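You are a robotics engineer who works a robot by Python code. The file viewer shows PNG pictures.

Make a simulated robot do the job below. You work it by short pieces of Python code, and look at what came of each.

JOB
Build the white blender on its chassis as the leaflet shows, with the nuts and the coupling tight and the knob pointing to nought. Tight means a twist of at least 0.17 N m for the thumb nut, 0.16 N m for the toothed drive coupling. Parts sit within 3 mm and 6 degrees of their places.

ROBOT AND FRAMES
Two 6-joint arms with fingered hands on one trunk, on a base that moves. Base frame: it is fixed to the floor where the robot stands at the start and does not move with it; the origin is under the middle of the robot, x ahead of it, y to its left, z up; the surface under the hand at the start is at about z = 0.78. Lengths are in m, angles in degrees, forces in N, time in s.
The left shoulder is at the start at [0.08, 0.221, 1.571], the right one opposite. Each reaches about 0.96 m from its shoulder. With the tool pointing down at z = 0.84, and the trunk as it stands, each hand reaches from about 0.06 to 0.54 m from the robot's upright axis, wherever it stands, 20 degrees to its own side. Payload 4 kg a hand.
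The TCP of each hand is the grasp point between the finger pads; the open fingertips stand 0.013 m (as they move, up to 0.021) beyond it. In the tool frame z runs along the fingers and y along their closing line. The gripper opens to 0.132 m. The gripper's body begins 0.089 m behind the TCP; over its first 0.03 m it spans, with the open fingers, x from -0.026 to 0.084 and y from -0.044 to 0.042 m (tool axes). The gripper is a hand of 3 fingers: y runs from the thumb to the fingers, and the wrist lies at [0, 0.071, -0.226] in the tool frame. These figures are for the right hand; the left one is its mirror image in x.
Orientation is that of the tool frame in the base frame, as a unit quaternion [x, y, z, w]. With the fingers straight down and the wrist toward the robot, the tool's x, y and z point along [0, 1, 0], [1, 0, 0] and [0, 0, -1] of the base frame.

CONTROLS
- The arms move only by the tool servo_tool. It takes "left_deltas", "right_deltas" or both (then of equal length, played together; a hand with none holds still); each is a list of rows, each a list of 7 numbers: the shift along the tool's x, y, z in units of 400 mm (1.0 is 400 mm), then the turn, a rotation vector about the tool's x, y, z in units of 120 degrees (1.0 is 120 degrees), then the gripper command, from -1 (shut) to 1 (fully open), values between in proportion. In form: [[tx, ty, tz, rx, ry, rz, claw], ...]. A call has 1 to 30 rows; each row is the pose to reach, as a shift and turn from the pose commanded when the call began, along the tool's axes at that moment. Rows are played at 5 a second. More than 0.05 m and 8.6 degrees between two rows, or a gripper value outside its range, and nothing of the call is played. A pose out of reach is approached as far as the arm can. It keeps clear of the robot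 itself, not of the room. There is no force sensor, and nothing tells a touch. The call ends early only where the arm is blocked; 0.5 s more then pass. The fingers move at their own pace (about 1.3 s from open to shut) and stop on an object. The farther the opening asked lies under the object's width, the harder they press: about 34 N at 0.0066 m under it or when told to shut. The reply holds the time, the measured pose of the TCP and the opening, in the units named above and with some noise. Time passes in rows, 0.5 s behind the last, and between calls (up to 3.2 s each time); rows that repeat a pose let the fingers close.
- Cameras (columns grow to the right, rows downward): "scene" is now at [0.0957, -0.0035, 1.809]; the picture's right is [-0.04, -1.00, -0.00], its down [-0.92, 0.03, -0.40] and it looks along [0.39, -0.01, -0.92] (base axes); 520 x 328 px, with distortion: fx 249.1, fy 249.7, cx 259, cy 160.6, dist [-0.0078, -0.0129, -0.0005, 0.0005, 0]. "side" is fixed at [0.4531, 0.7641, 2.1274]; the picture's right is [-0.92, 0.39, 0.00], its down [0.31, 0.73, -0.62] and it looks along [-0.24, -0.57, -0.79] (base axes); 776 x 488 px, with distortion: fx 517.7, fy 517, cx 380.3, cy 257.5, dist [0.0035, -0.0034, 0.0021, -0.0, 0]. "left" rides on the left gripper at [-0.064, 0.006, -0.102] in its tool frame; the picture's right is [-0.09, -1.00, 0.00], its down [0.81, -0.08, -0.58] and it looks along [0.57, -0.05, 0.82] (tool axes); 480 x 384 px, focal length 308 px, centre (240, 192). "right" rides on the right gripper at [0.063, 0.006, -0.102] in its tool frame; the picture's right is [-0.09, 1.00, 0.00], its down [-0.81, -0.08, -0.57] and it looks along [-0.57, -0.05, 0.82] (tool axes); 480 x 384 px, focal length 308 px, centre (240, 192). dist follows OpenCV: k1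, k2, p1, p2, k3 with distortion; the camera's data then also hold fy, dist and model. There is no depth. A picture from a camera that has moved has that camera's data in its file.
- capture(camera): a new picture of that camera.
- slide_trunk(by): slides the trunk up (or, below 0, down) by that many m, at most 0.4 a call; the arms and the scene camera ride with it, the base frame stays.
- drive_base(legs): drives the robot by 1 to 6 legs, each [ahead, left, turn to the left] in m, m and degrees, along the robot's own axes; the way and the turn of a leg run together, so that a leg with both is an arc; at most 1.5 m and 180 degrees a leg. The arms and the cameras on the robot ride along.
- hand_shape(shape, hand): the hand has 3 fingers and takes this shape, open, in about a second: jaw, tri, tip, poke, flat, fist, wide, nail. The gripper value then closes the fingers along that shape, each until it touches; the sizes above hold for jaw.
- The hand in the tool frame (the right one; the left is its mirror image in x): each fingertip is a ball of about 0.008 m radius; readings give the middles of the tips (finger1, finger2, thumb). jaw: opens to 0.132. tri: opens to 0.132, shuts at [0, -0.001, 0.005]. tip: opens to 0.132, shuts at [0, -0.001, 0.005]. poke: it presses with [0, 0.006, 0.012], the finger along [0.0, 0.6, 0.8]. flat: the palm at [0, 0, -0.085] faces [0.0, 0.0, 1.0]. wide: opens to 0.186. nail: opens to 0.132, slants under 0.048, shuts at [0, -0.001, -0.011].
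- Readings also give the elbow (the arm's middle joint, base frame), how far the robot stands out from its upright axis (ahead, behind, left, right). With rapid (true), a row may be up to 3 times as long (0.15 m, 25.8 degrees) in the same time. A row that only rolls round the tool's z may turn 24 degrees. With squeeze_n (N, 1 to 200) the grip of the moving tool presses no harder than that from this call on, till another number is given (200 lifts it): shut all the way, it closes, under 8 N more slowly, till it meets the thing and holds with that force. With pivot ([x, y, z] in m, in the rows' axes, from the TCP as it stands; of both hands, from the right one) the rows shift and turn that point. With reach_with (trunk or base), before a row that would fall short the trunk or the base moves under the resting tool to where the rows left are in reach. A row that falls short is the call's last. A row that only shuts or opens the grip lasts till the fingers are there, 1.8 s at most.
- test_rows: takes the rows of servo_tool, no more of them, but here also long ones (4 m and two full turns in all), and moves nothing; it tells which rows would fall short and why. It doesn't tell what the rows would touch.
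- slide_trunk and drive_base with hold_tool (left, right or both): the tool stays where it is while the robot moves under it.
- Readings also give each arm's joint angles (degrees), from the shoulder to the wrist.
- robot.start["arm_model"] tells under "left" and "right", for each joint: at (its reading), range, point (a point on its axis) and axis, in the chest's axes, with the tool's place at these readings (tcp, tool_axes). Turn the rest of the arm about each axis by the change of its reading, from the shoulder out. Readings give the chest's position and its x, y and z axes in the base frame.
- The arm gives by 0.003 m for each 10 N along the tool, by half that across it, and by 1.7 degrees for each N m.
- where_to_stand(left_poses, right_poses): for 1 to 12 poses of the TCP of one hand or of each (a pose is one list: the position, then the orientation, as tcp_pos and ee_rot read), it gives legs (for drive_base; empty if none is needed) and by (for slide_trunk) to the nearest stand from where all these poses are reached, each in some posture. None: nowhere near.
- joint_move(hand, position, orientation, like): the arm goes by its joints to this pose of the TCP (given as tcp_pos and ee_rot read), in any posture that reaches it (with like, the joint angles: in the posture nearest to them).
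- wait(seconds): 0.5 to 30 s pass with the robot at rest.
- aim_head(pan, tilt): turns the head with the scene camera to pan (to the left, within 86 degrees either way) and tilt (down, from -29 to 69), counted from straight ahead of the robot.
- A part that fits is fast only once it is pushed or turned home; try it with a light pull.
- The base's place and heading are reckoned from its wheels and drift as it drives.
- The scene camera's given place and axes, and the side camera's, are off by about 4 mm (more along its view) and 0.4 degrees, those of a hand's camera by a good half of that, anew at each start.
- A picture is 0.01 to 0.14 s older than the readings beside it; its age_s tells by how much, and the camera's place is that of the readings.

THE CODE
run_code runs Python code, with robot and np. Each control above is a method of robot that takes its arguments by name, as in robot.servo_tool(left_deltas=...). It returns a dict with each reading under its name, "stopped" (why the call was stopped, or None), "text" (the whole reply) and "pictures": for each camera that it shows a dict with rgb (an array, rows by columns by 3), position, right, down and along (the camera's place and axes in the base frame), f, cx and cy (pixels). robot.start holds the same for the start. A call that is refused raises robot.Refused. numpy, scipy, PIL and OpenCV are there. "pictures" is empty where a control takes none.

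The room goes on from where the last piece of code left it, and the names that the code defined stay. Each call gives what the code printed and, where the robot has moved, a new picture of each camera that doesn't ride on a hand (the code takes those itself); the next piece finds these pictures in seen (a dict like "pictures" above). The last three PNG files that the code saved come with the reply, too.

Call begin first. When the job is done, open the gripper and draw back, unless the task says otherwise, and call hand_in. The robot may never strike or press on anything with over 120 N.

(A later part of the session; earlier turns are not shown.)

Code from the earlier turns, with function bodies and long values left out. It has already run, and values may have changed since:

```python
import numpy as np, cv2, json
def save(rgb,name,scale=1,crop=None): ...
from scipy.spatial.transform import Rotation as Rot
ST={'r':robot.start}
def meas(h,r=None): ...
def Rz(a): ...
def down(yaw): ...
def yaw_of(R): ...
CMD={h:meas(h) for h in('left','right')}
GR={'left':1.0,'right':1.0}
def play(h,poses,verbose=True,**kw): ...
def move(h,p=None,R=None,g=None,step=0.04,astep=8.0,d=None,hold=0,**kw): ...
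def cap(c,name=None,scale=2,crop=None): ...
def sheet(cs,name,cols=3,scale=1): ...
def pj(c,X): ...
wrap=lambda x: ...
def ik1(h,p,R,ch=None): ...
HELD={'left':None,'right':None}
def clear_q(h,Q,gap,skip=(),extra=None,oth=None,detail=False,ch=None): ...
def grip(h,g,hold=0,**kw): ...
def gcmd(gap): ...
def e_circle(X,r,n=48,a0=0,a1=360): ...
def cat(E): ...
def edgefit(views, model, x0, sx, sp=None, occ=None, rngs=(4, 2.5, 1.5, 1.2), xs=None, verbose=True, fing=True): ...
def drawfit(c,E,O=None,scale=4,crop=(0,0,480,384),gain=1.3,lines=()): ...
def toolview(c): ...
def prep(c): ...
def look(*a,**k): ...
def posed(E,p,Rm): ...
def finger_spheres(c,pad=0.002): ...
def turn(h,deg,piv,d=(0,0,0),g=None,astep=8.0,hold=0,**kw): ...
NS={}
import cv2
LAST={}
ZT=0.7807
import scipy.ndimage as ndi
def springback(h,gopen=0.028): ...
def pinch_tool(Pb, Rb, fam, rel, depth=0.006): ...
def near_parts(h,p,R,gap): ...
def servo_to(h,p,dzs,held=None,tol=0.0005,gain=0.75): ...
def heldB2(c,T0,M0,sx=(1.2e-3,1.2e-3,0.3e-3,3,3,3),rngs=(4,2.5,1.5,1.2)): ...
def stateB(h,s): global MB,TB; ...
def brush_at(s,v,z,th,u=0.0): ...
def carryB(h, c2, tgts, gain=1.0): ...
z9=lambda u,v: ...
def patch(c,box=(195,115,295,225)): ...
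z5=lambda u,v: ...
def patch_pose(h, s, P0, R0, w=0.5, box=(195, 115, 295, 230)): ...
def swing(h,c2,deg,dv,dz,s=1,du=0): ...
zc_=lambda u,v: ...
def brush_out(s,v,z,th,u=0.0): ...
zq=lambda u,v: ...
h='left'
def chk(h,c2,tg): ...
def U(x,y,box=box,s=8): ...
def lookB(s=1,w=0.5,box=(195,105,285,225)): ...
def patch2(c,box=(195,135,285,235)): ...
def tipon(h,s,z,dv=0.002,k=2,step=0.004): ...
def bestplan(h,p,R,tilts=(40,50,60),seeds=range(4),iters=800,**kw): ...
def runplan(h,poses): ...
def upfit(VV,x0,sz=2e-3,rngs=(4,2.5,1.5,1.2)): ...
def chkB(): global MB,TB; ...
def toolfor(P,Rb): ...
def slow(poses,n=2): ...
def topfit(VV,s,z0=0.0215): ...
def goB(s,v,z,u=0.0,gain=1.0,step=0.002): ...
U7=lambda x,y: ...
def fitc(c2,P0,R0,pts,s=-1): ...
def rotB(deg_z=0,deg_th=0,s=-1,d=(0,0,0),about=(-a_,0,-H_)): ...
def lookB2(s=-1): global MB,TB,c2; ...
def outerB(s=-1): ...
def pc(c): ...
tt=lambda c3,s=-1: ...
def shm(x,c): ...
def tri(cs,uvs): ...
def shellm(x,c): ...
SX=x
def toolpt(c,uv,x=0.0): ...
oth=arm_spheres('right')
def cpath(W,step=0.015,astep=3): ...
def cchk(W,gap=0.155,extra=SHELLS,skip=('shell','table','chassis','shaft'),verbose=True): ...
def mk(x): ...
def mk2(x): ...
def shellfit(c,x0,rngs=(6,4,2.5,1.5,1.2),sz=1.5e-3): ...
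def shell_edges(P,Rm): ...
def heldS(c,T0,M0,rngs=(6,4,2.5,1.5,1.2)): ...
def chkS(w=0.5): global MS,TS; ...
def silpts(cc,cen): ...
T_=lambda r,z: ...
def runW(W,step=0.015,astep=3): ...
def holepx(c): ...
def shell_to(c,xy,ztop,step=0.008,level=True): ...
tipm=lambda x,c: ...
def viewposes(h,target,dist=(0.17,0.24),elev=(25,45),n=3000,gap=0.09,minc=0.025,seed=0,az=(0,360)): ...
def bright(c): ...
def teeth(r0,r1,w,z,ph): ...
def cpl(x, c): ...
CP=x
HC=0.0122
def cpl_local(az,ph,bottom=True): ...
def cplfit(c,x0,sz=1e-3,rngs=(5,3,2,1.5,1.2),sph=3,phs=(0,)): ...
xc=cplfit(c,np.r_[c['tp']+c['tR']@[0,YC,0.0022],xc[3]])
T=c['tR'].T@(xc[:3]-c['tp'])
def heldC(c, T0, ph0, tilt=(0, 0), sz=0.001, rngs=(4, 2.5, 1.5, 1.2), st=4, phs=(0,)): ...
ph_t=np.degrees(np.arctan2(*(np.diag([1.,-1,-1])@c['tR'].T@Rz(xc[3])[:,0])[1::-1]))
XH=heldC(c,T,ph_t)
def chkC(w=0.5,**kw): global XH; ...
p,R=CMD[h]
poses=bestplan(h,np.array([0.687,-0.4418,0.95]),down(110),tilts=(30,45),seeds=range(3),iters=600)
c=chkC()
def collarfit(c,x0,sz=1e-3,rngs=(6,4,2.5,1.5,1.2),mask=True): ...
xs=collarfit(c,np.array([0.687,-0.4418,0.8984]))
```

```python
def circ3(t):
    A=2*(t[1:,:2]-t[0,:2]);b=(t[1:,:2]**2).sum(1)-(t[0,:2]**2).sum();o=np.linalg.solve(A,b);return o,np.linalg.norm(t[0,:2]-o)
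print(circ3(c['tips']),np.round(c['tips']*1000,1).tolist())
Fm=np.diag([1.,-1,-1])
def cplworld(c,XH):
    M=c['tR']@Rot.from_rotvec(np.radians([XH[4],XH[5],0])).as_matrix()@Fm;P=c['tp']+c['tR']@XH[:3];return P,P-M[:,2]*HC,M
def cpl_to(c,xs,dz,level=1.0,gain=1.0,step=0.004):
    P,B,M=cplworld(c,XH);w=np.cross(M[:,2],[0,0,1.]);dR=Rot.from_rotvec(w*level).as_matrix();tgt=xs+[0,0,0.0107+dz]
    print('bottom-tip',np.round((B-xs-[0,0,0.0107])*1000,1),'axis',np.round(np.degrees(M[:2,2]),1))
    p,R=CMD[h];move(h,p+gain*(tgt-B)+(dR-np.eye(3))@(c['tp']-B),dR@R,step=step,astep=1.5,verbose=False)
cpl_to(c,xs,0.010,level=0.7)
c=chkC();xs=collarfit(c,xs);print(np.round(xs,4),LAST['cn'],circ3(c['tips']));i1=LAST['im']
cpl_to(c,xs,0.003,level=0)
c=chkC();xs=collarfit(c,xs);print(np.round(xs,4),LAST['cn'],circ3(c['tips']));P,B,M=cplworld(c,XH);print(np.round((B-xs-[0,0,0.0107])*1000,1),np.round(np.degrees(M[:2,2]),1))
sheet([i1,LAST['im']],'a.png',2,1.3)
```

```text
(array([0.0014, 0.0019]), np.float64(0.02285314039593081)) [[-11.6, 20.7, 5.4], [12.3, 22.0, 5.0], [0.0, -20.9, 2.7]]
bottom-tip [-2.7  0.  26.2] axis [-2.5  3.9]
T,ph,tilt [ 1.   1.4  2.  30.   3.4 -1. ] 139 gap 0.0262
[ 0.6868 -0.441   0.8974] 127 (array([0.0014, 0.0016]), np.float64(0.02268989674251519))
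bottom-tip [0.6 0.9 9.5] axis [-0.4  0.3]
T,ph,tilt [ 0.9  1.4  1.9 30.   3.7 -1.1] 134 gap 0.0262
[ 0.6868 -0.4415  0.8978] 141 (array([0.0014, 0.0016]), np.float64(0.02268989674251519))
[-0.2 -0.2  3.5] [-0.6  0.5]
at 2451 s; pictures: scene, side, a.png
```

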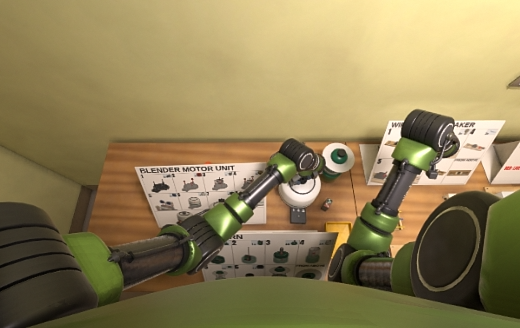

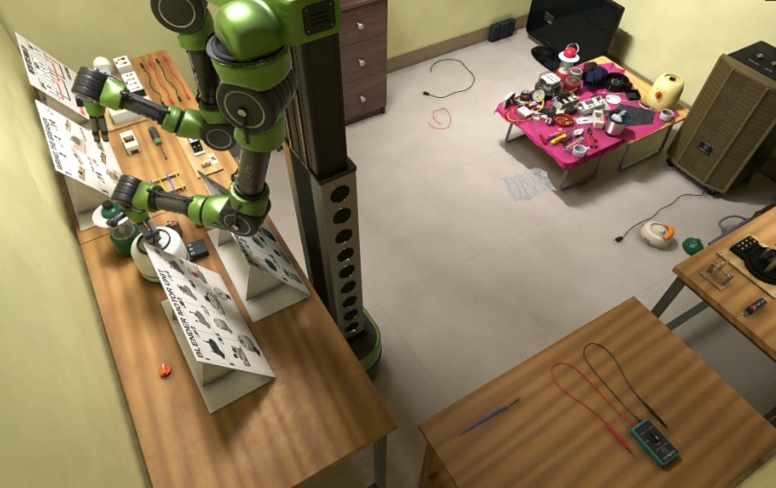

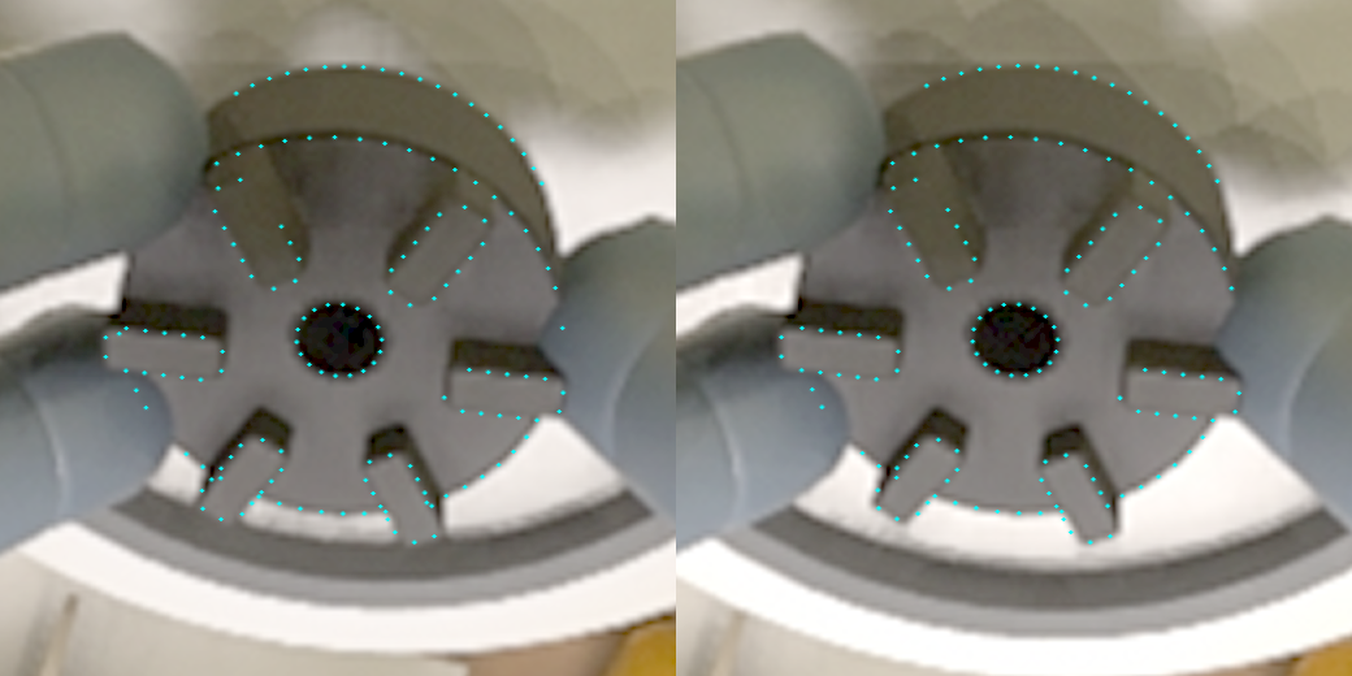

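```python
ZSH=0.8980
def cstate(w=0.5,quiet=False,**kw):
    global c,xs,XH
    c=look(h,w=w);XH=heldC(c,XH[:3],XH[3],XH[4:6],**kw);xs=collarfit(c,np.r_[xs[:2],ZSH],sz=0.7e-3,rngs=(4,2.5,1.5,1.2));P,B,M=cplworld(c,XH)
    rel=(B-xs)*1000;ph=np.degrees(np.arctan2(*(M@Rz(XH[3])[:,0])[1::-1]))
    if not quiet: print('yaw %.0f'%yaw_of(c['tR']),'T',np.round(XH*[1e3,1e3,1e3,1,1,1],1),'n',LAST['n'],'bottom',np.round(rel,1),'ax',np.round(np.degrees(M[:2,2]),1),'ph %.1f'%(ph%60),'err',np.round((c['tp']-CMD[h][0])*1000,1),'xs',np.round(xs*1000,1),'gap',ST['r'][h+'_finger_gap'])
    return rel,ph
L=[]
for i in range(7):
    move(h,d=(0,0,-0.002 if i<2 else -0.0013),step=0.001,verbose=False);rel,ph=cstate();L.append(LAST['im'])
    if (c['tp']-CMD[h][0])[2]>0.0012 or XH[2]<0.0005: break
sheet(L[-3:],'a.png',3)
```

```text
yaw 110 T [ 1.   1.4  2.  30.   3.7 -1.1] n 137 bottom [-0.1 -1.2 12.1] ax [-0.6  0.5] ph 50.1 err [-1.8  0.2 -0.9] xs [ 686.6 -441.1  898.1] gap 0.0262
yaw 110 T [ 1.1  1.6  1.5 30.9  4.   0.6] n 135 bottom [ 0.  -1.  10.4] ax [0.9 1.4] ph 51.1 err [-0.8  0.5 -1.1] xs [ 687.  -441.   898.2] gap 0.0236
yaw 110 T [ 1.1  1.6  1.5 30.9  4.   0.4] n 132 bottom [-0.1 -1.  10.3] ax [0.7 1.4] ph 51.1 err [-1.   0.5  0.1] xs [ 687.  -441.   898.2] gap 0.0236
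yaw 110 T [ 0.9  1.6  1.  31.   3.7  1.5] n 128 bottom [-0.2 -0.9 10.1] ax [1.8 1.5] ph 51.3 err [-0.8  0.9 -0.1] xs [ 687.1 -440.7  897.3] gap 0.0237
yaw 110 T [ 0.9  1.5  0.7 31.1  3.2  2.5] n 127 bottom [-0.3 -0.9  9.9] ax [3.  1.4] ph 51.4 err [-1.3  0.4  1. ] xs [ 686.6 -441.3  897.6] gap 0.0238
yaw 110 T [ 1.2  1.5  1.6 31.   3.4 -1.6] n 126 bottom [-1.2 -0.5  3.8] ax [-1.   0.1] ph 51.1 err [-2.3  0.2 -2.3] xs [ 687.1 -441.6  898.2] gap 0.0238
yaw 110 T [ 1.6  1.6  1.2 31.1  3.3 -1.6] n 124 bottom [-1.2 -0.5  3.8] ax [-0.9 -0. ] ph 51.3 err [-1.5  0.7 -1.4] xs [ 687.4 -441.1  898.3] gap 0.0238
at 2459 s; pictures: scene, side, a.png
```

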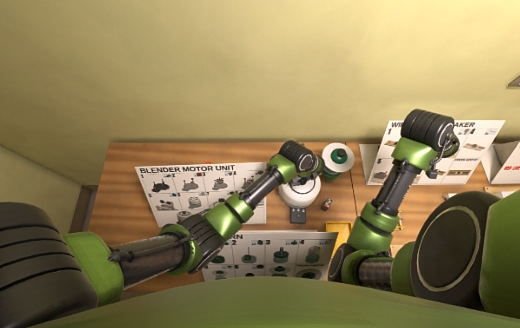

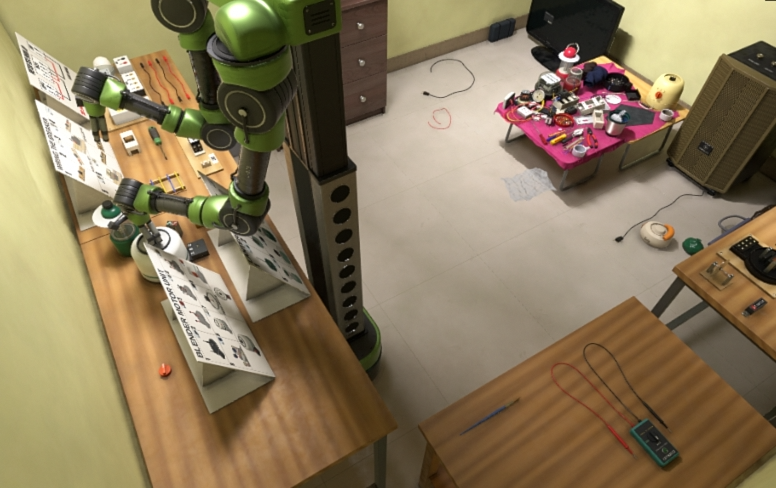

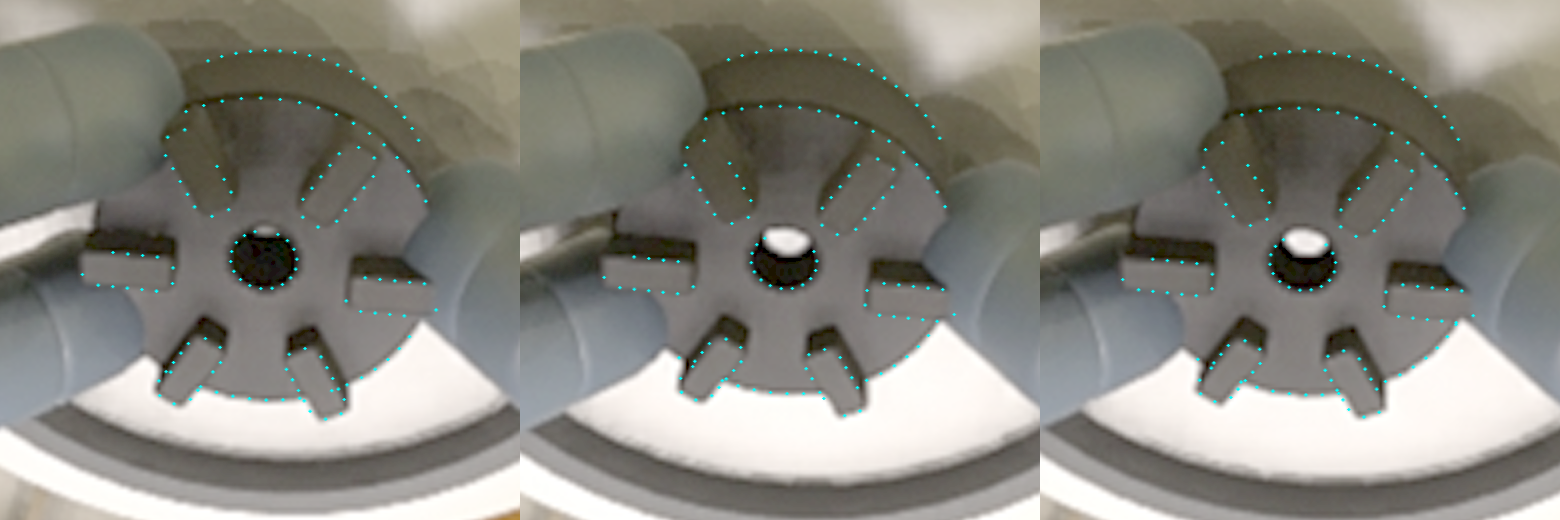

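```python
def tipdepth(c,XH):
    tc=prep(toolview(c));M=Rot.from_rotvec(np.radians([XH[4],XH[5],0])).as_matrix()@Fm;az=np.degrees(np.arctan2(*(M.T@(tc['position']-XH[:3]))[1::-1]));g=tc['rgb'].astype(float).mean(2);sc=[]
    for d in np.arange(0,0.008,0.0001):
        o=[]
        for rr in (0.0017,0.0026):
            X=posed([e_circle((0,0,-d),rr,9,az+180-45,az+180+45)],XH[:3],M)[0][0];p=pj(tc,X)-0.5;o.append(ndi.map_coordinates(g,p.T[::-1],order=1).mean())
        sc.append((o[0]-o[1],d))
    return max(sc)
def cturn(deg,push=0.0):
    P,B,M=cplworld(c,XH);turn(h,deg,CMD[h][1].T@(P-c['tp']),d=(0,0,-push))
print(tipdepth(c,XH));L=[]
for i in range(3):
    cturn(-31,0.0005 if i==0 else 0);rel,ph=cstate();print(tipdepth(c,XH));L.append(LAST['im'])
sheet(L,'a.png',3)
```

```text
(np.float64(180.66808506641678), np.float64(0.0049))
yaw 79 T [ 1.6  1.6  1.  32.3  3.2 -2.1] n 119 bottom [-1.3 -0.1  3.6] ax [-1.3  0.4] ph 21.4 err [-2.8  1.1 -1.6] xs [ 686.3 -441.2  897.9] gap 0.0243
(np.float64(97.70866100466202), np.float64(0.0049))
yaw 48 T [ 1.4  1.5  0.7 32.2  2.5 -1.8] n 106 bottom [-0.8  0.3  4. ] ax [-1.3  0.3] ph 50.4 err [-2.3  1.4 -1.8] xs [ 686.2 -441.6  897.6] gap 0.0244
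(np.float64(4.277680763203671), np.float64(0.0079))
yaw 17 T [ 1.5  0.7  1.  32.6  1.9 -1.7] n 107 bottom [-0.5  0.6  3.4] ax [-1.3  0.6] ph 19.8 err [-1.   1.1 -1.7] xs [ 686.5 -442.3  897.9] gap 0.0246
(np.float64(1.891324163772096), np.float64(0.0079))
at 2465 s; pictures: scene, side, a.png
```

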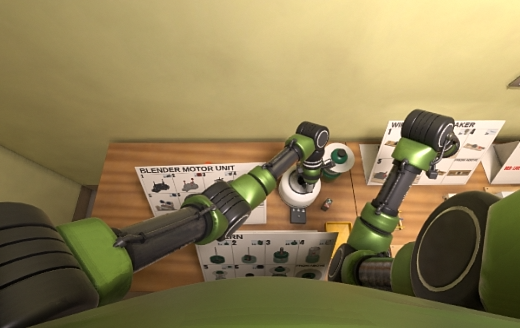

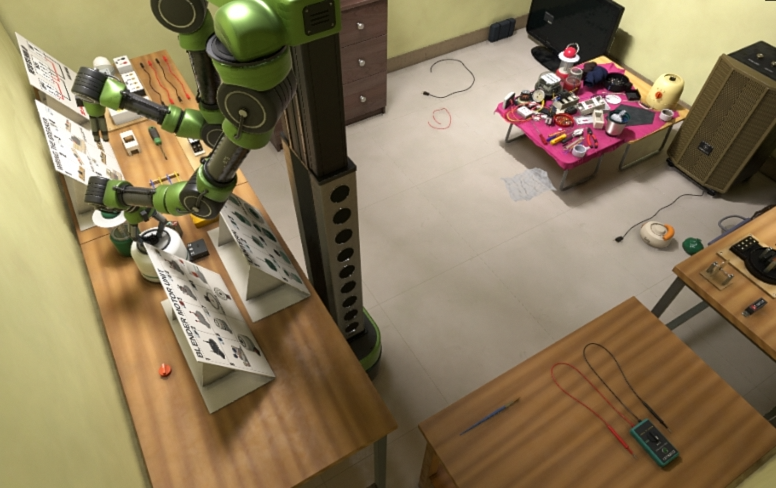

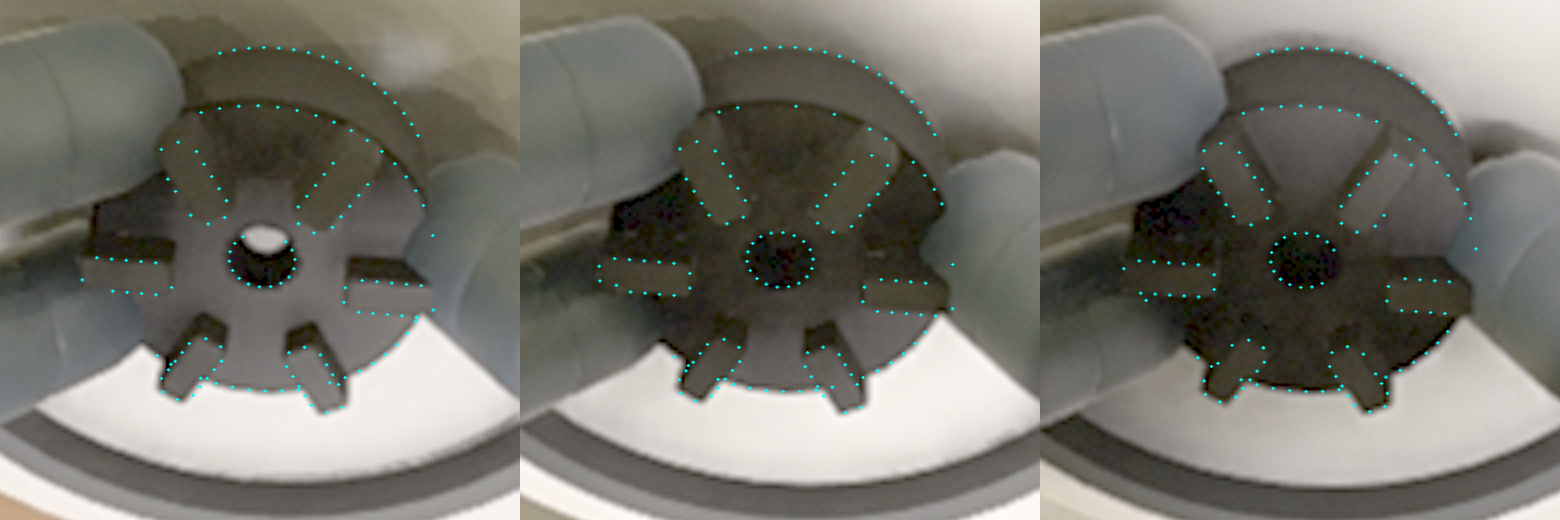

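```python
TGT=np.array([0.0,0.0015,0.0008]);CN=[93.0]
def cregrip(y0,gopen=0.046,tol=0.0008):
    global XH
    grip(h,gcmd(gopen),hold=0);d=wrap(y0-yaw_of(CMD[h][1]));P,B,M=cplworld(c,XH);piv=CMD[h][1].T@(P-c['tp'])
    p,R=CMD[h];turn(h,d,piv,d=(0,0,0.0015))
    p,R=CMD[h]
    if np.degrees(Rot.from_matrix(R@down(y0).T).magnitude())>0.3: move(h,p+R@piv-down(y0)@piv,down(y0),verbose=False)
    XH=np.r_[piv[:2],piv[2]+0.002,(XH[3]-d)%60,0,0]
    for i in range(3):
        rel,ph=cstate(w=0.5,quiet=True,st=0.7,phs=(0,-10,10) if i==0 else (0,));e=XH[:3]-TGT
        if i==0: out=(np.round(rel,1),round(ph%60,1),LAST['n'],tipdepth(c,XH))
        if np.linalg.norm(e[:2])>0.005 or LAST['n']<60: raise RuntimeError('far %s %s'%(XH,LAST['n']))
        if np.linalg.norm(e[:2])<tol and abs(e[2])<0.0008: break
        move(h,d=CMD[h][1]@(0.75*e),verbose=False);XH[:3]-=0.75*e
    print('free: bottom',out[0],'ph',out[1],'n',out[2],'tip depth %.1f (%.0f)'%(out[3][1]*1000,out[3][0]),'T',np.round(XH[:3]*1000,1),'xs',np.round(xs*1000,1))
def cstroke(y0,y1,sq=8,push=0.002,parts=1):
    cregrip(y0);im=LAST['im'];grip(h,gcmd(0.02),hold=1,squeeze_n=sq);cstate(quiet=True,st=1);ph0=XH[3]
    for j in range(parts):
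        cturn((y1-y0)/parts,push if j==0 else 0);CN[0]+=(y0-y1)/parts;cstate(st=1)
        if abs(XH[3]-ph0)>5: print('slips');return im,True
    return im,False
L=[]
for k in range(3):
    im,s=cstroke(110,17);L.append(im)
    if s: break
cregrip(110);L.append(LAST['im']);print(CN)
sheet(L,'a.png',2)
```

```text
free: bottom [-1.2 -0.5  3.4] ph 20.0 n 147 tip depth 4.7 (155) T [-0.   1.5  0.5] xs [ 687.3 -441.4  898. ]
yaw 17 T [ 0.3  1.   0.5 61.2 -0.4 -0.5] n 117 bottom [-0.7  0.6  2.9] ax [-0.4  0.5] ph 48.1 err [-0.9  0.6 -1. ] xs [ 686.2 -442.   897.5] gap 0.0302
free: bottom [-1.1 -0.5  3.3] ph 48.3 n 150 tip depth 4.4 (173) T [0.4 1.5 1. ] xs [ 687.2 -442.1  897.7]
yaw 17 T [ 0.6  1.   0.7 31.2 -0.8 -0.5] n 113 bottom [-0.8  0.7  2.5] ax [-0.9  0.3] ph 18.1 err [-1.4  0.  -0.3] xs [ 685.5 -442.9  897.9] gap 0.0268
free: bottom [0.3 0.7 0.6] ph 17.7 n 151 tip depth 4.1 (160) T [-0.   1.   0.6] xs [ 685.  -441.9  899.4]
yaw 17 T [ 0.1  1.   0.1 58.2 -1.3 -0.4] n 121 bottom [-0.5  0.6  2.4] ax [-1.4  0.1] ph 45.0 err [-1.2  0.7 -0.3] xs [ 686.  -441.8  898.1] gap 0.0285
free: bottom [-1.  -0.5  2.8] ph 45.8 n 150 tip depth 3.8 (161) T [-0.3  1.1  0.4] xs [ 686.9 -441.6  897.8]
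[372.0]
at 2506 s; pictures: scene, side, a.png
```

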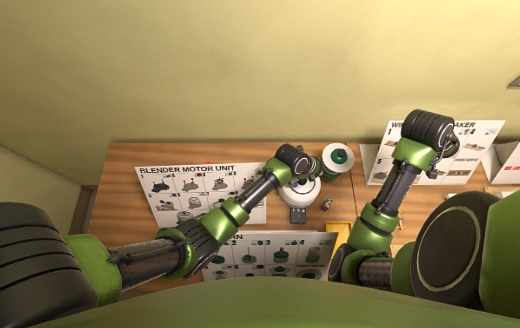

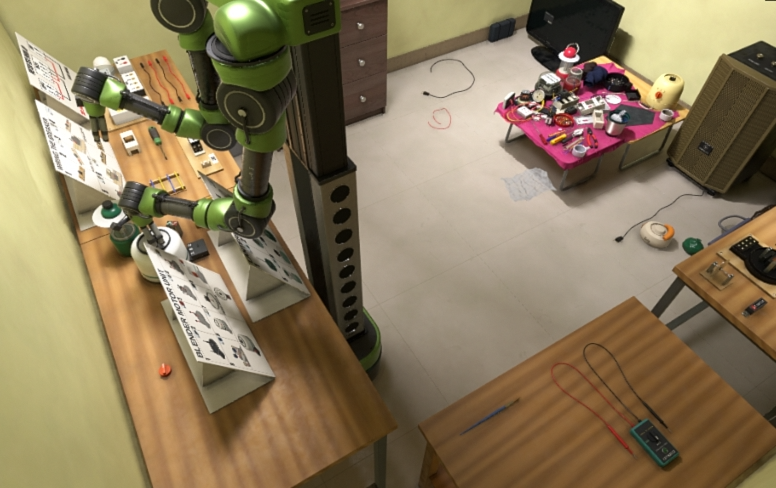

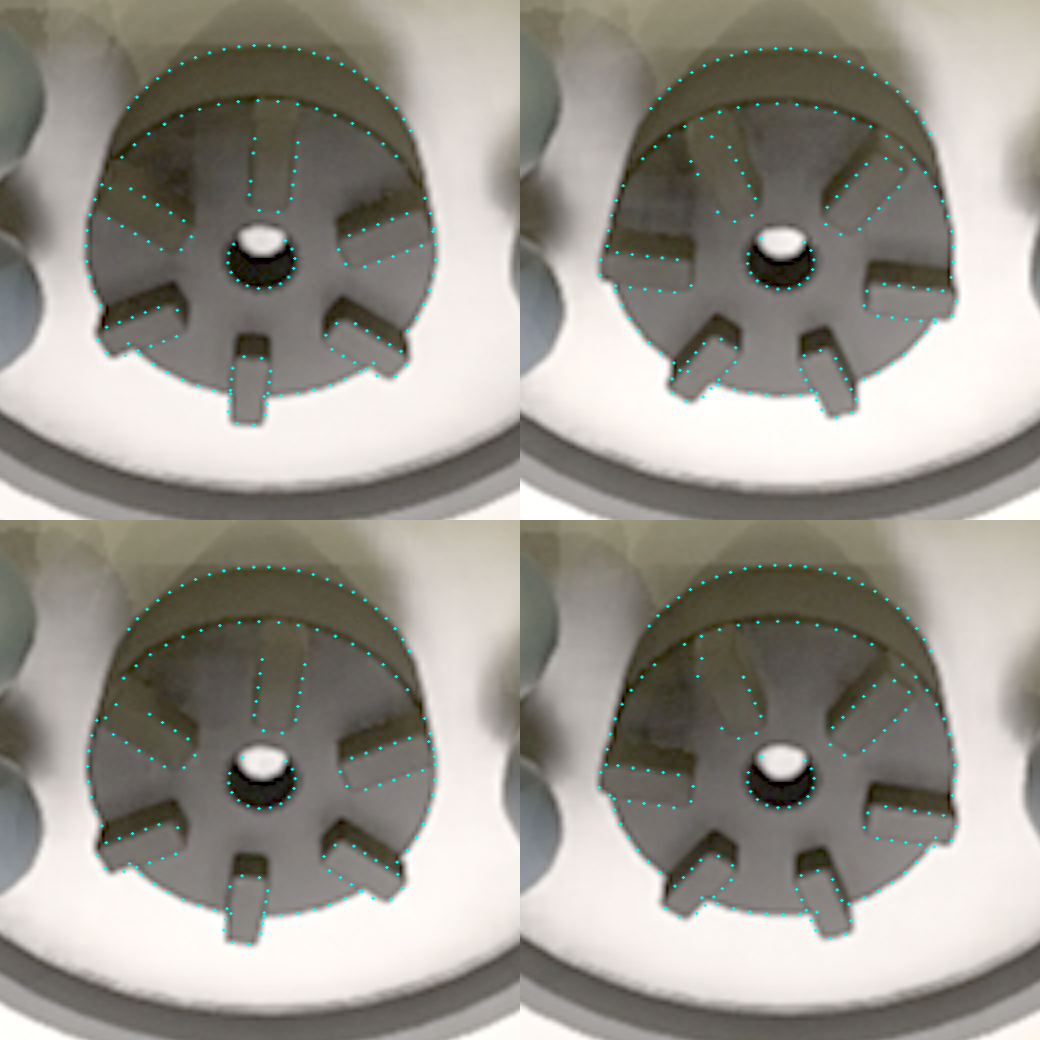

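```python
def boxshift(ref=[None],box=(286,206,311,228)):
    s=cap('scene');g=s['rgb'].astype(np.float32).mean(2)
    if ref[0] is None: ref[0]=g.copy();return np.zeros(2)
    def ecc(b):
        t=ref[0][b[1]:b[3],b[0]:b[2]];r=cv2.matchTemplate(g[b[1]-8:b[3]+8,b[0]-8:b[2]+8],t,cv2.TM_CCOEFF_NORMED);j,i=np.unravel_index(r[1:-1,1:-1].argmax(),(15,15));j+=1;i+=1
        f=lambda a,b_,c_:0.5*(a-c_)/(a-2*b_+c_);return np.array([i-8+f(*r[j,i-1:i+2]),j-8+f(*r[j-1:j+2,i])]),r.max()
    d,q=ecc(box);d0,q0=ecc((262,232,330,246));return np.round(np.r_[d-d0,q,q0],2)
boxshift()
def cstroke(y0,y1,sq=8,push=0.002,parts=1,first=False):
    if not first: cregrip(y0);b=boxshift();print('   box',b)
    else: b=[0]
    im=LAST['im']
    if abs(b[0])>0.6: return im,True
    grip(h,gcmd(0.02),hold=1,squeeze_n=sq);cstate(quiet=True,st=1);ph0=XH[3]
    for j in range(parts):
        cturn((y1-y0)/parts,push if j==0 else 0);CN[0]+=(y0-y1)/parts;cstate(st=1,phs=(0,10,20,-20) if parts==1 else (0,10));sl=(XH[3]-ph0+30)%60-30
        if abs(sl)>5: print('slips',sl);return im,True
    return im,False
L=[]
for k in range(5):
    im,s=cstroke(110,17,push=0.0025,first=(k==0));L.append(im)
    if s: break
print(CN)
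sheet(L[-2:]+[LAST['im']],'a.png',3)
```

```text
yaw 17 T [-0.1  1.   0.2 29.3 -0.8 -0.5] n 122 bottom [-0.6  0.6  2.2] ax [-0.8  0.5] ph 16.1 err [-1.6  0.2 -0.4] xs [ 686.  -442.7  898. ] gap 0.0264
free: bottom [-1.1 -0.5  2.4] ph 15.6 n 146 tip depth 3.6 (159) T [-0.1  1.5  0.6] xs [ 687.6 -441.5  897.8]
   box [-0.02 -0.04  1.    1.  ]
yaw 17 T [-0.3  1.9 -0.5 55.5 -1.4 -0.4] n 128 bottom [-0.4  0.6  2.1] ax [-1.7  0.1] ph 42.5 err [-1.7  0.2 -1. ] xs [ 686.  -442.2  897.2] gap 0.0284
free: bottom [-1.  -0.5  2.4] ph 43.3 n 150 tip depth 3.3 (157) T [0.3 2.2 0.1] xs [ 686.3 -441.2  897.3]
   box [-0.03 -0.04  1.    1.  ]
yaw 17 T [ 0.4  2.1 -0.8 27.8 -0.5 -0.5] n 119 bottom [-0.7  0.7  1.7] ax [-0.8  0.4] ph 14.5 err [-1.2  0.8  0.4] xs [ 685.8 -441.6  898.4] gap 0.0275
free: bottom [-1.1 -0.4  2. ] ph 14.1 n 151 tip depth 3.1 (153) T [-0.2  1.4  0.9] xs [ 687.1 -441.2  897.7]
   box [-0.02 -0.04  1.    1.  ]
yaw 17 T [-0.   1.7 -0.3 54.4 -1.3 -0.6] n 127 bottom [-0.5  0.7  1.5] ax [-1.4  0.1] ph 41.2 err [-1.9 -0.5 -0.1] xs [ 685.8 -443.1  897.8] gap 0.0274
free: bottom [-1.2 -0.5  1.8] ph 39.5 n 130 tip depth 2.7 (153) T [-0.4  1.   0. ] xs [ 685.7 -441.1  898.3]
   box [-0.05 -0.05  1.    1.  ]
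yaw 17 T [-0.6  1.3 -0.2 26.  -0.4 -0.4] n 114 bottom [-0.7  0.7  1.1] ax [-0.7  0.3] ph 13.0 err [-1.2  0.4 -0.3] xs [ 686.4 -442.1  898.1] gap 0.0278
[837.0]
at 2555 s; pictures: scene, side, a.png
```

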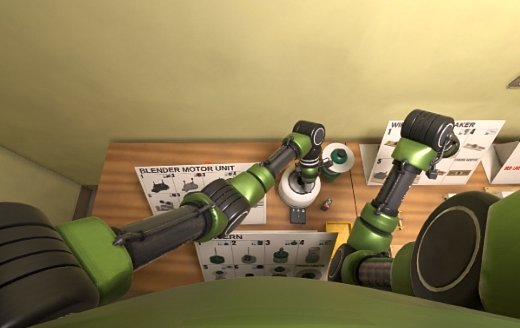

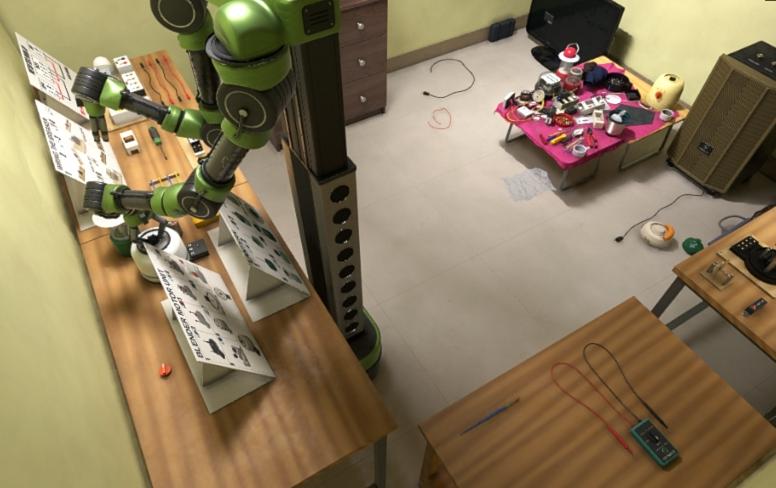

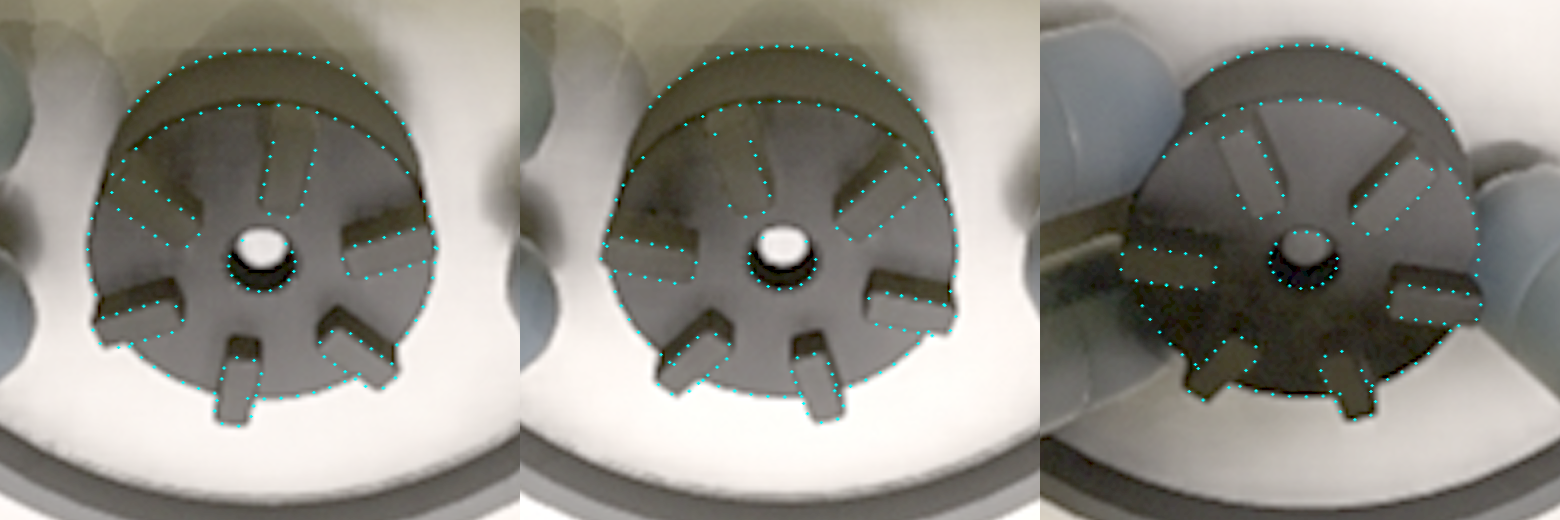

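```python
TGT=np.array([0.0,0.0015,0.0022]);L=[]
for k in range(4):
    im,s=cstroke(110,17,push=0.0012,parts=3);L.append(im)
    if s: break
print(CN,boxshift())
sheet(L[-1:]+[LAST['im']],'a.png',2)
```

```text
free: bottom [-1.1 -0.4  1.5] ph 12.5 n 152 tip depth 2.7 (158) T [-0.6  0.9  2.1] xs [ 686.8 -440.5  897.9]
   box [-0.05 -0.05  1.    1.  ]
yaw 79 T [-0.6  1.4  0.7 52.9 -1.2 -0.6] n 118 bottom [-1.  -0.   1.6] ax [-1.1 -0.9] ph 42.1 err [-2.6 -0.  -0. ] xs [ 686.  -441.5  898.3] gap 0.0288
yaw 48 T [-0.6  1.4  1.1 53.2 -0.1 -0.6] n 121 bottom [-1.   0.4  1.1] ax [-0.7  0.7] ph 11.1 err [-2.   0.3 -0.5] xs [ 686.5 -442.   898. ] gap 0.0291
yaw 17 T [-0.8  1.2  0.9 52.8 -1.5 -0.7] n 131 bottom [-0.5  0.7  1. ] ax [-1.3  0.2] ph 39.7 err [-1.5 -0.2 -1.2] xs [ 686.5 -443.   897.5] gap 0.0292
free: bottom [-1.  -0.4  1.3] ph 40.5 n 153 tip depth 2.5 (136) T [-0.3  1.   1.6] xs [ 687.2 -441.5  897.9]
   box [-0.04 -0.04  1.    1.  ]
yaw 79 T [-0.5  1.1  1.3 23.  -0.1 -0.5] n 123 bottom [-1.2 -0.1  1.2] ax [-0.6 -0.1] ph 12.1 err [-2.6 -0.6 -0.7] xs [ 686.5 -441.3  897.7] gap 0.0288
yaw 48 T [-0.5  0.8  1.7 23.7 -0.2 -0.9] n 119 bottom [-1.2  0.4  0.7] ax [-1.   0.5] ph 41.7 err [-1.8 -0.1 -1.1] xs [ 687.1 -441.7  897.4] gap 0.0289
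yaw 17 T [-0.6  0.3  1.7 24.7 -0.8 -0.3] n 112 bottom [-0.7  0.9  0.5] ax [-0.8  0.1] ph 11.6 err [-2.3 -0.5 -0.2] xs [ 685.7 -442.7  898.5] gap 0.0288
free: bottom [ 0.2  0.1 -1.9] ph 11.5 n 151 tip depth 2.1 (174) T [-0.3  0.9  1.9] xs [ 686.7 -441.3  898. ]
   box [-0.05 -0.04  1.    1.  ]
yaw 79 T [-0.3  1.4  0.9 52.4 -0.7 -0.5] n 115 bottom [-1.1 -0.   1. ] ax [-1.  -0.5] ph 41.6 err [-2.3 -0.9 -1.7] xs [ 686.4 -441.2  897.2] gap 0.0275
yaw 48 T [-0.   1.6  1.1 52.7 -0.3 -0.7] n 117 bottom [-1.1  0.4  0.5] ax [-0.9  0.5] ph 10.8 err [-2.5 -1.  -1.6] xs [ 686.2 -441.7  897.6] gap 0.028
yaw 17 T [-0.5  1.6  1.2 52.3 -1.4 -0.3] n 123 bottom [-0.6  0.8  0.4] ax [-1.5 -0. ] ph 39.2 err [-2.  -0.3 -1.9] xs [ 686.4 -441.7  897.3] gap 0.028
free: bottom [-1.  -0.4  0.8] ph 40.0 n 151 tip depth 1.9 (154) T [0.1 0.8 2.4] xs [ 686.8 -440.8  897.3]
   box [-0.05 -0.04  1.    1.  ]
yaw 79 T [ 0.2  1.1  2.1 22.  -0.1 -0.6] n 121 bottom [-1.3 -0.1  0.5] ax [-0.6  0.1] ph 10.9 err [-1.7 -0.4  0.3] xs [ 686.7 -441.6  898.8] gap 0.0297
yaw 48 T [ 0.4  1.2  2.2 22.2  0.1 -1.2] n 126 bottom [-1.1  0.4  0.3] ax [-1.   0.8] ph 40.4 err [-1.8 -1.2 -0.4] xs [ 686.4 -442.9  898.2] gap 0.0297
yaw 17 T [ 0.4  1.2  2.3 23.2 -0.3 -0.3] n 117 bottom [-0.8  0.9 -0.1] ax [-0.4  0.4] ph 10.1 err [-1.6  0.3 -0.8] xs [ 686.1 -441.8  898.1] gap 0.0297
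[1209.0] [-0.05 -0.04  0.99  1.  ]
at 2604 s; pictures: scene, side, a.png
```

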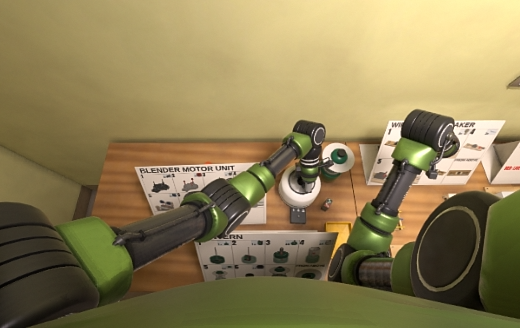

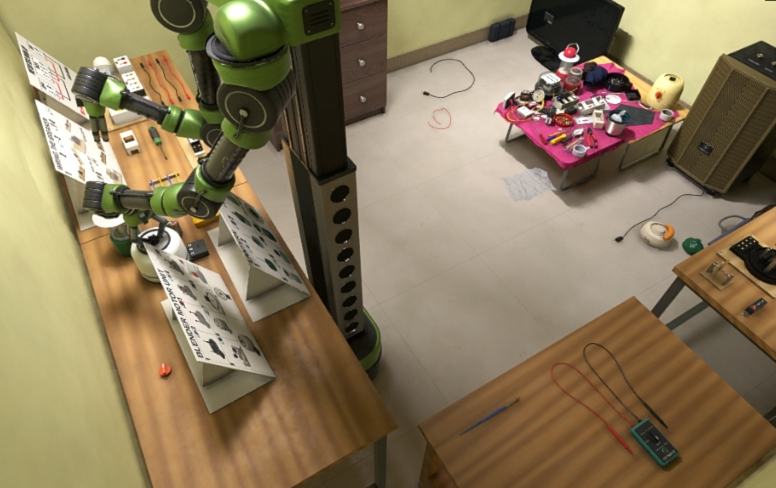

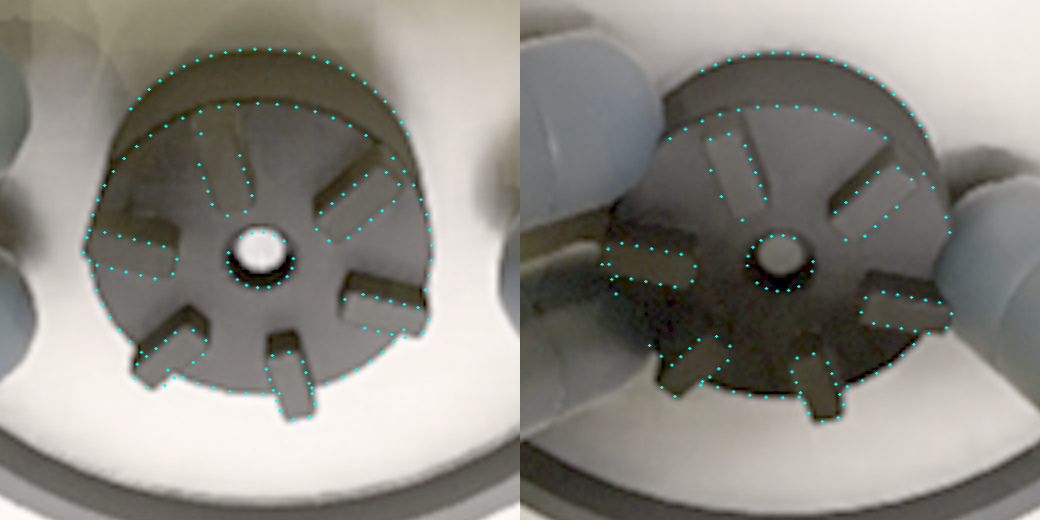

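```python
def cstroke(y0,y1,sq=8,push=0.002,parts=1,first=False,maxslip=4):
    if not first: cregrip(y0)
    im=LAST['im']
    grip(h,gcmd(0.02),hold=1,squeeze_n=sq);cstate(quiet=True,st=1);ph0=XH[3]
    for j in range(parts):
        cturn((y1-y0)/parts,push if j==0 else 0);CN[0]+=(y0-y1)/parts;cstate(st=1,phs=(0,10),quiet=True);sl=(XH[3]-ph0+30)%60-30;b=boxshift();P,B,M=cplworld(c,XH)
        print('  yaw %.0f slip %.1f bottom %.1f lag %.2f'%(yaw_of(CMD[h][1]),sl,(B-xs)[2]*1000,np.degrees(Rot.from_matrix(meas(h)[1]@CMD[h][1].T).as_rotvec()[2])),'T',np.round(XH[:3]*1000,1),'gap',ST['r'][h+'_finger_gap'],'box',b[:2],LAST['n'])
        if abs(sl)>maxslip or abs(b[0])>0.5: print('stop');return im,True
    return im,False
for k in range(4):
    im,s=cstroke(110,17,push=0.0012,parts=5)
    if s: break
print(CN)
sheet([im,LAST['im']],'a.png',2)
```

```text
free: bottom [-1.1 -0.3  0.4] ph 9.5 n 160 tip depth 1.7 (158) T [0.1 1.6 2. ] xs [ 687.  -441.4  897.7]
  yaw 91 slip 1.3 bottom 0.4 lag -0.14 T [0.1 1.1 1.6] gap 0.0278 box [-0.06 -0.04] 132
  yaw 73 slip 1.1 bottom 0.5 lag 0.06 T [-0.2  1.3  1.1] gap 0.0268 box [-0.06 -0.04] 114
  yaw 54 slip 1.2 bottom 0.2 lag 0.16 T [0.  1.5 1. ] gap 0.0277 box [-0.05 -0.04] 113
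  yaw 36 slip 0.8 bottom 0.0 lag -0.11 T [0.  1.2 1.5] gap 0.0268 box [-0.05 -0.04] 132
  yaw 17 slip 1.3 bottom -0.3 lag -0.17 T [-0.2  1.2  1.7] gap 0.0276 box [ 0.03 -0.04] 117
free: bottom [-1.  -0.3  0.2] ph 38.5 n 150 tip depth 1.5 (156) T [0.3 1.5 2.2] xs [ 686.7 -442.1  897.4]
  yaw 91 slip 1.8 bottom 0.1 lag -0.02 T [-0.2  1.6  1.7] gap 0.0278 box [-0.08 -0.05] 123
  yaw 73 slip 1.6 bottom 0.2 lag -0.05 T [-0.1  1.5  1.6] gap 0.0282 box [-0.06 -0.05] 119
  yaw 54 slip 1.9 bottom 0.2 lag -0.09 T [-0.2  1.4  1.6] gap 0.0283 box [ 0.   -0.04] 117
  yaw 36 slip 2.4 bottom -0.7 lag -0.27 T [0.5 1.1 2.4] gap 0.0283 box [-0.03 -0.03] 130
  yaw 17 slip 2.7 bottom -0.7 lag -0.33 T [0.6 1.1 2.3] gap 0.0273 box [-0.04 -0.02] 114
free: bottom [ 0.3  0.3 -2.9] ph 7.5 n 160 tip depth 1.1 (178) T [0.8 1.4 1.6] xs [ 686.8 -441.   897.7]
  yaw 91 slip 1.6 bottom -0.1 lag -0.02 T [0.7 1.7 1. ] gap 0.0276 box [-0.06 -0.04] 127
  yaw 73 slip 1.5 bottom -0.1 lag 0.06 T [0.6 1.9 0.9] gap 0.027 box [-0.08 -0.06] 118
  yaw 54 slip 3.3 bottom -0.4 lag 0.27 T [0.6 1.2 1.1] gap 0.0268 box [-0.07 -0.05] 108
  yaw 36 slip 9.4 bottom -0.5 lag 0.40 T [0.1 1.1 1.4] gap 0.0264 box [-0.07 -0.06] 125
stop
[1469.3999999999987]
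at 2652 s; pictures: scene, side, a.png
```

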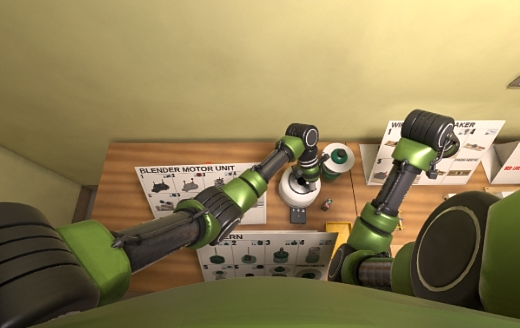

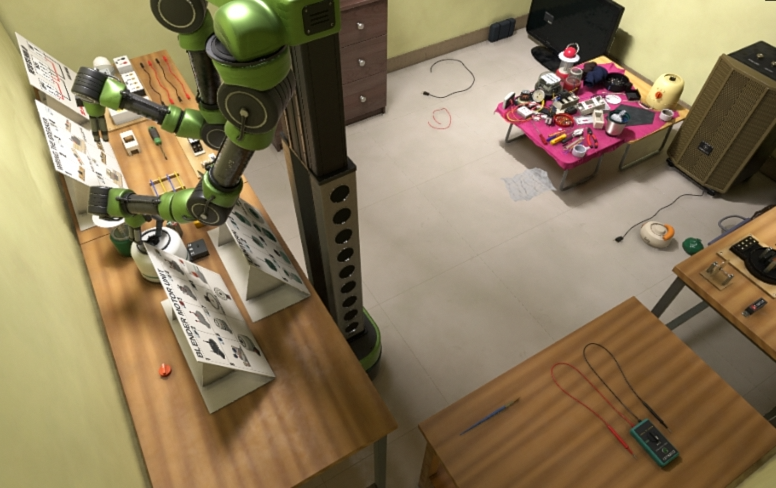

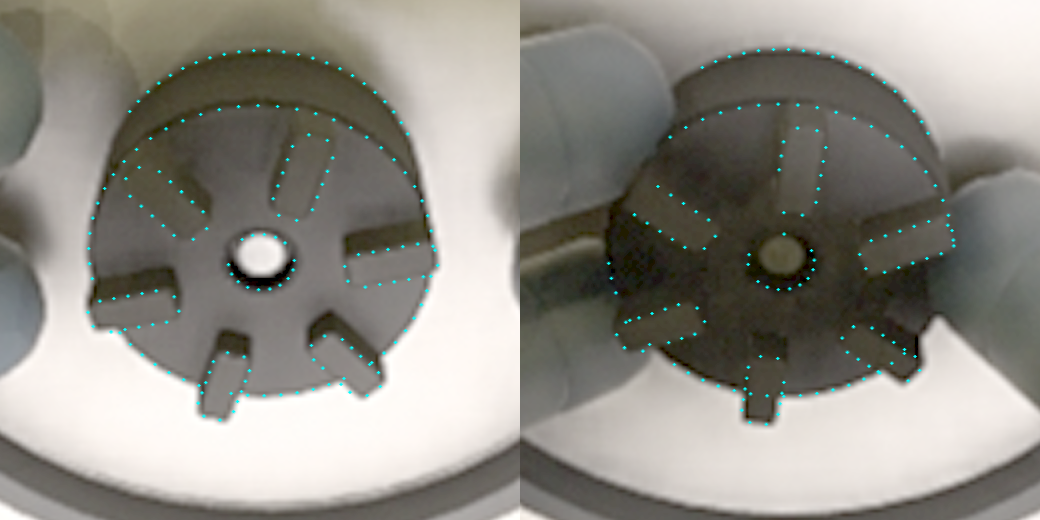

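```python
def tablemask(c):
    a=cv2.GaussianBlur(c['rgb'].astype(np.float32),(0,0),1.5);r,g,b=a[...,0],a[...,1],a[...,2]
    m=((r-b)>0.30*r)&(r>g*1.08)&(r>70);m|=(a.min(2)>110)&((r-b)<0.3*r)&(r>=b)
    v,u=np.mgrid[0:384,0:480];D=c['along']+(u[...,None]+.5-c['cx'])/c['f']*c['right']+(v[...,None]+.5-c['cy'])/c['f']*c['down']
    t=(ZT-c['position'][2])/np.minimum(D[...,2],-1e-3);X=c['position']+t[...,None]*D
    m=ndi.binary_closing(m,iterations=3)
    for z in(0.79,0.83,0.86,0.88,0.895):
        Xz=c['position']+((z-c['position'][2])/np.minimum(D[...,2],-1e-3))[...,None]*D;m&=np.linalg.norm(Xz[...,:2]-[0.687,-0.4415],axis=-1)>(0.080 if z<0.89 else 0.072)
    m&=(t<0.5)&(X[...,0]>0.33)&(X[...,0]<0.9)
    fm=np.zeros((384,480),np.uint8)
    for S in finger_spheres(c,0.001):
        d=(S[:3]-c['position'])@c['along']
        if d>0.02: q=pj(c,S[:3]);cv2.circle(fm,(int(q[0]),int(q[1])),int(S[3]/d*c['f']*1.1),1,-1)
    return ndi.binary_erosion(m&(fm==0),iterations=4),X
a,b,m,x=springback(h,0.046)
im=b['rgb'].copy();im[~m]=im[~m]//3;sheet([a['rgb'],im],'a.png',2,1.5)
```

```text
spring back rot [ 0.039 -0.085 -0.359] +-0.006 shift [-0.35 -0.3   0.17] => twist 0.211 N m px 31489
at 2654 s; pictures: scene, side, a.png
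```

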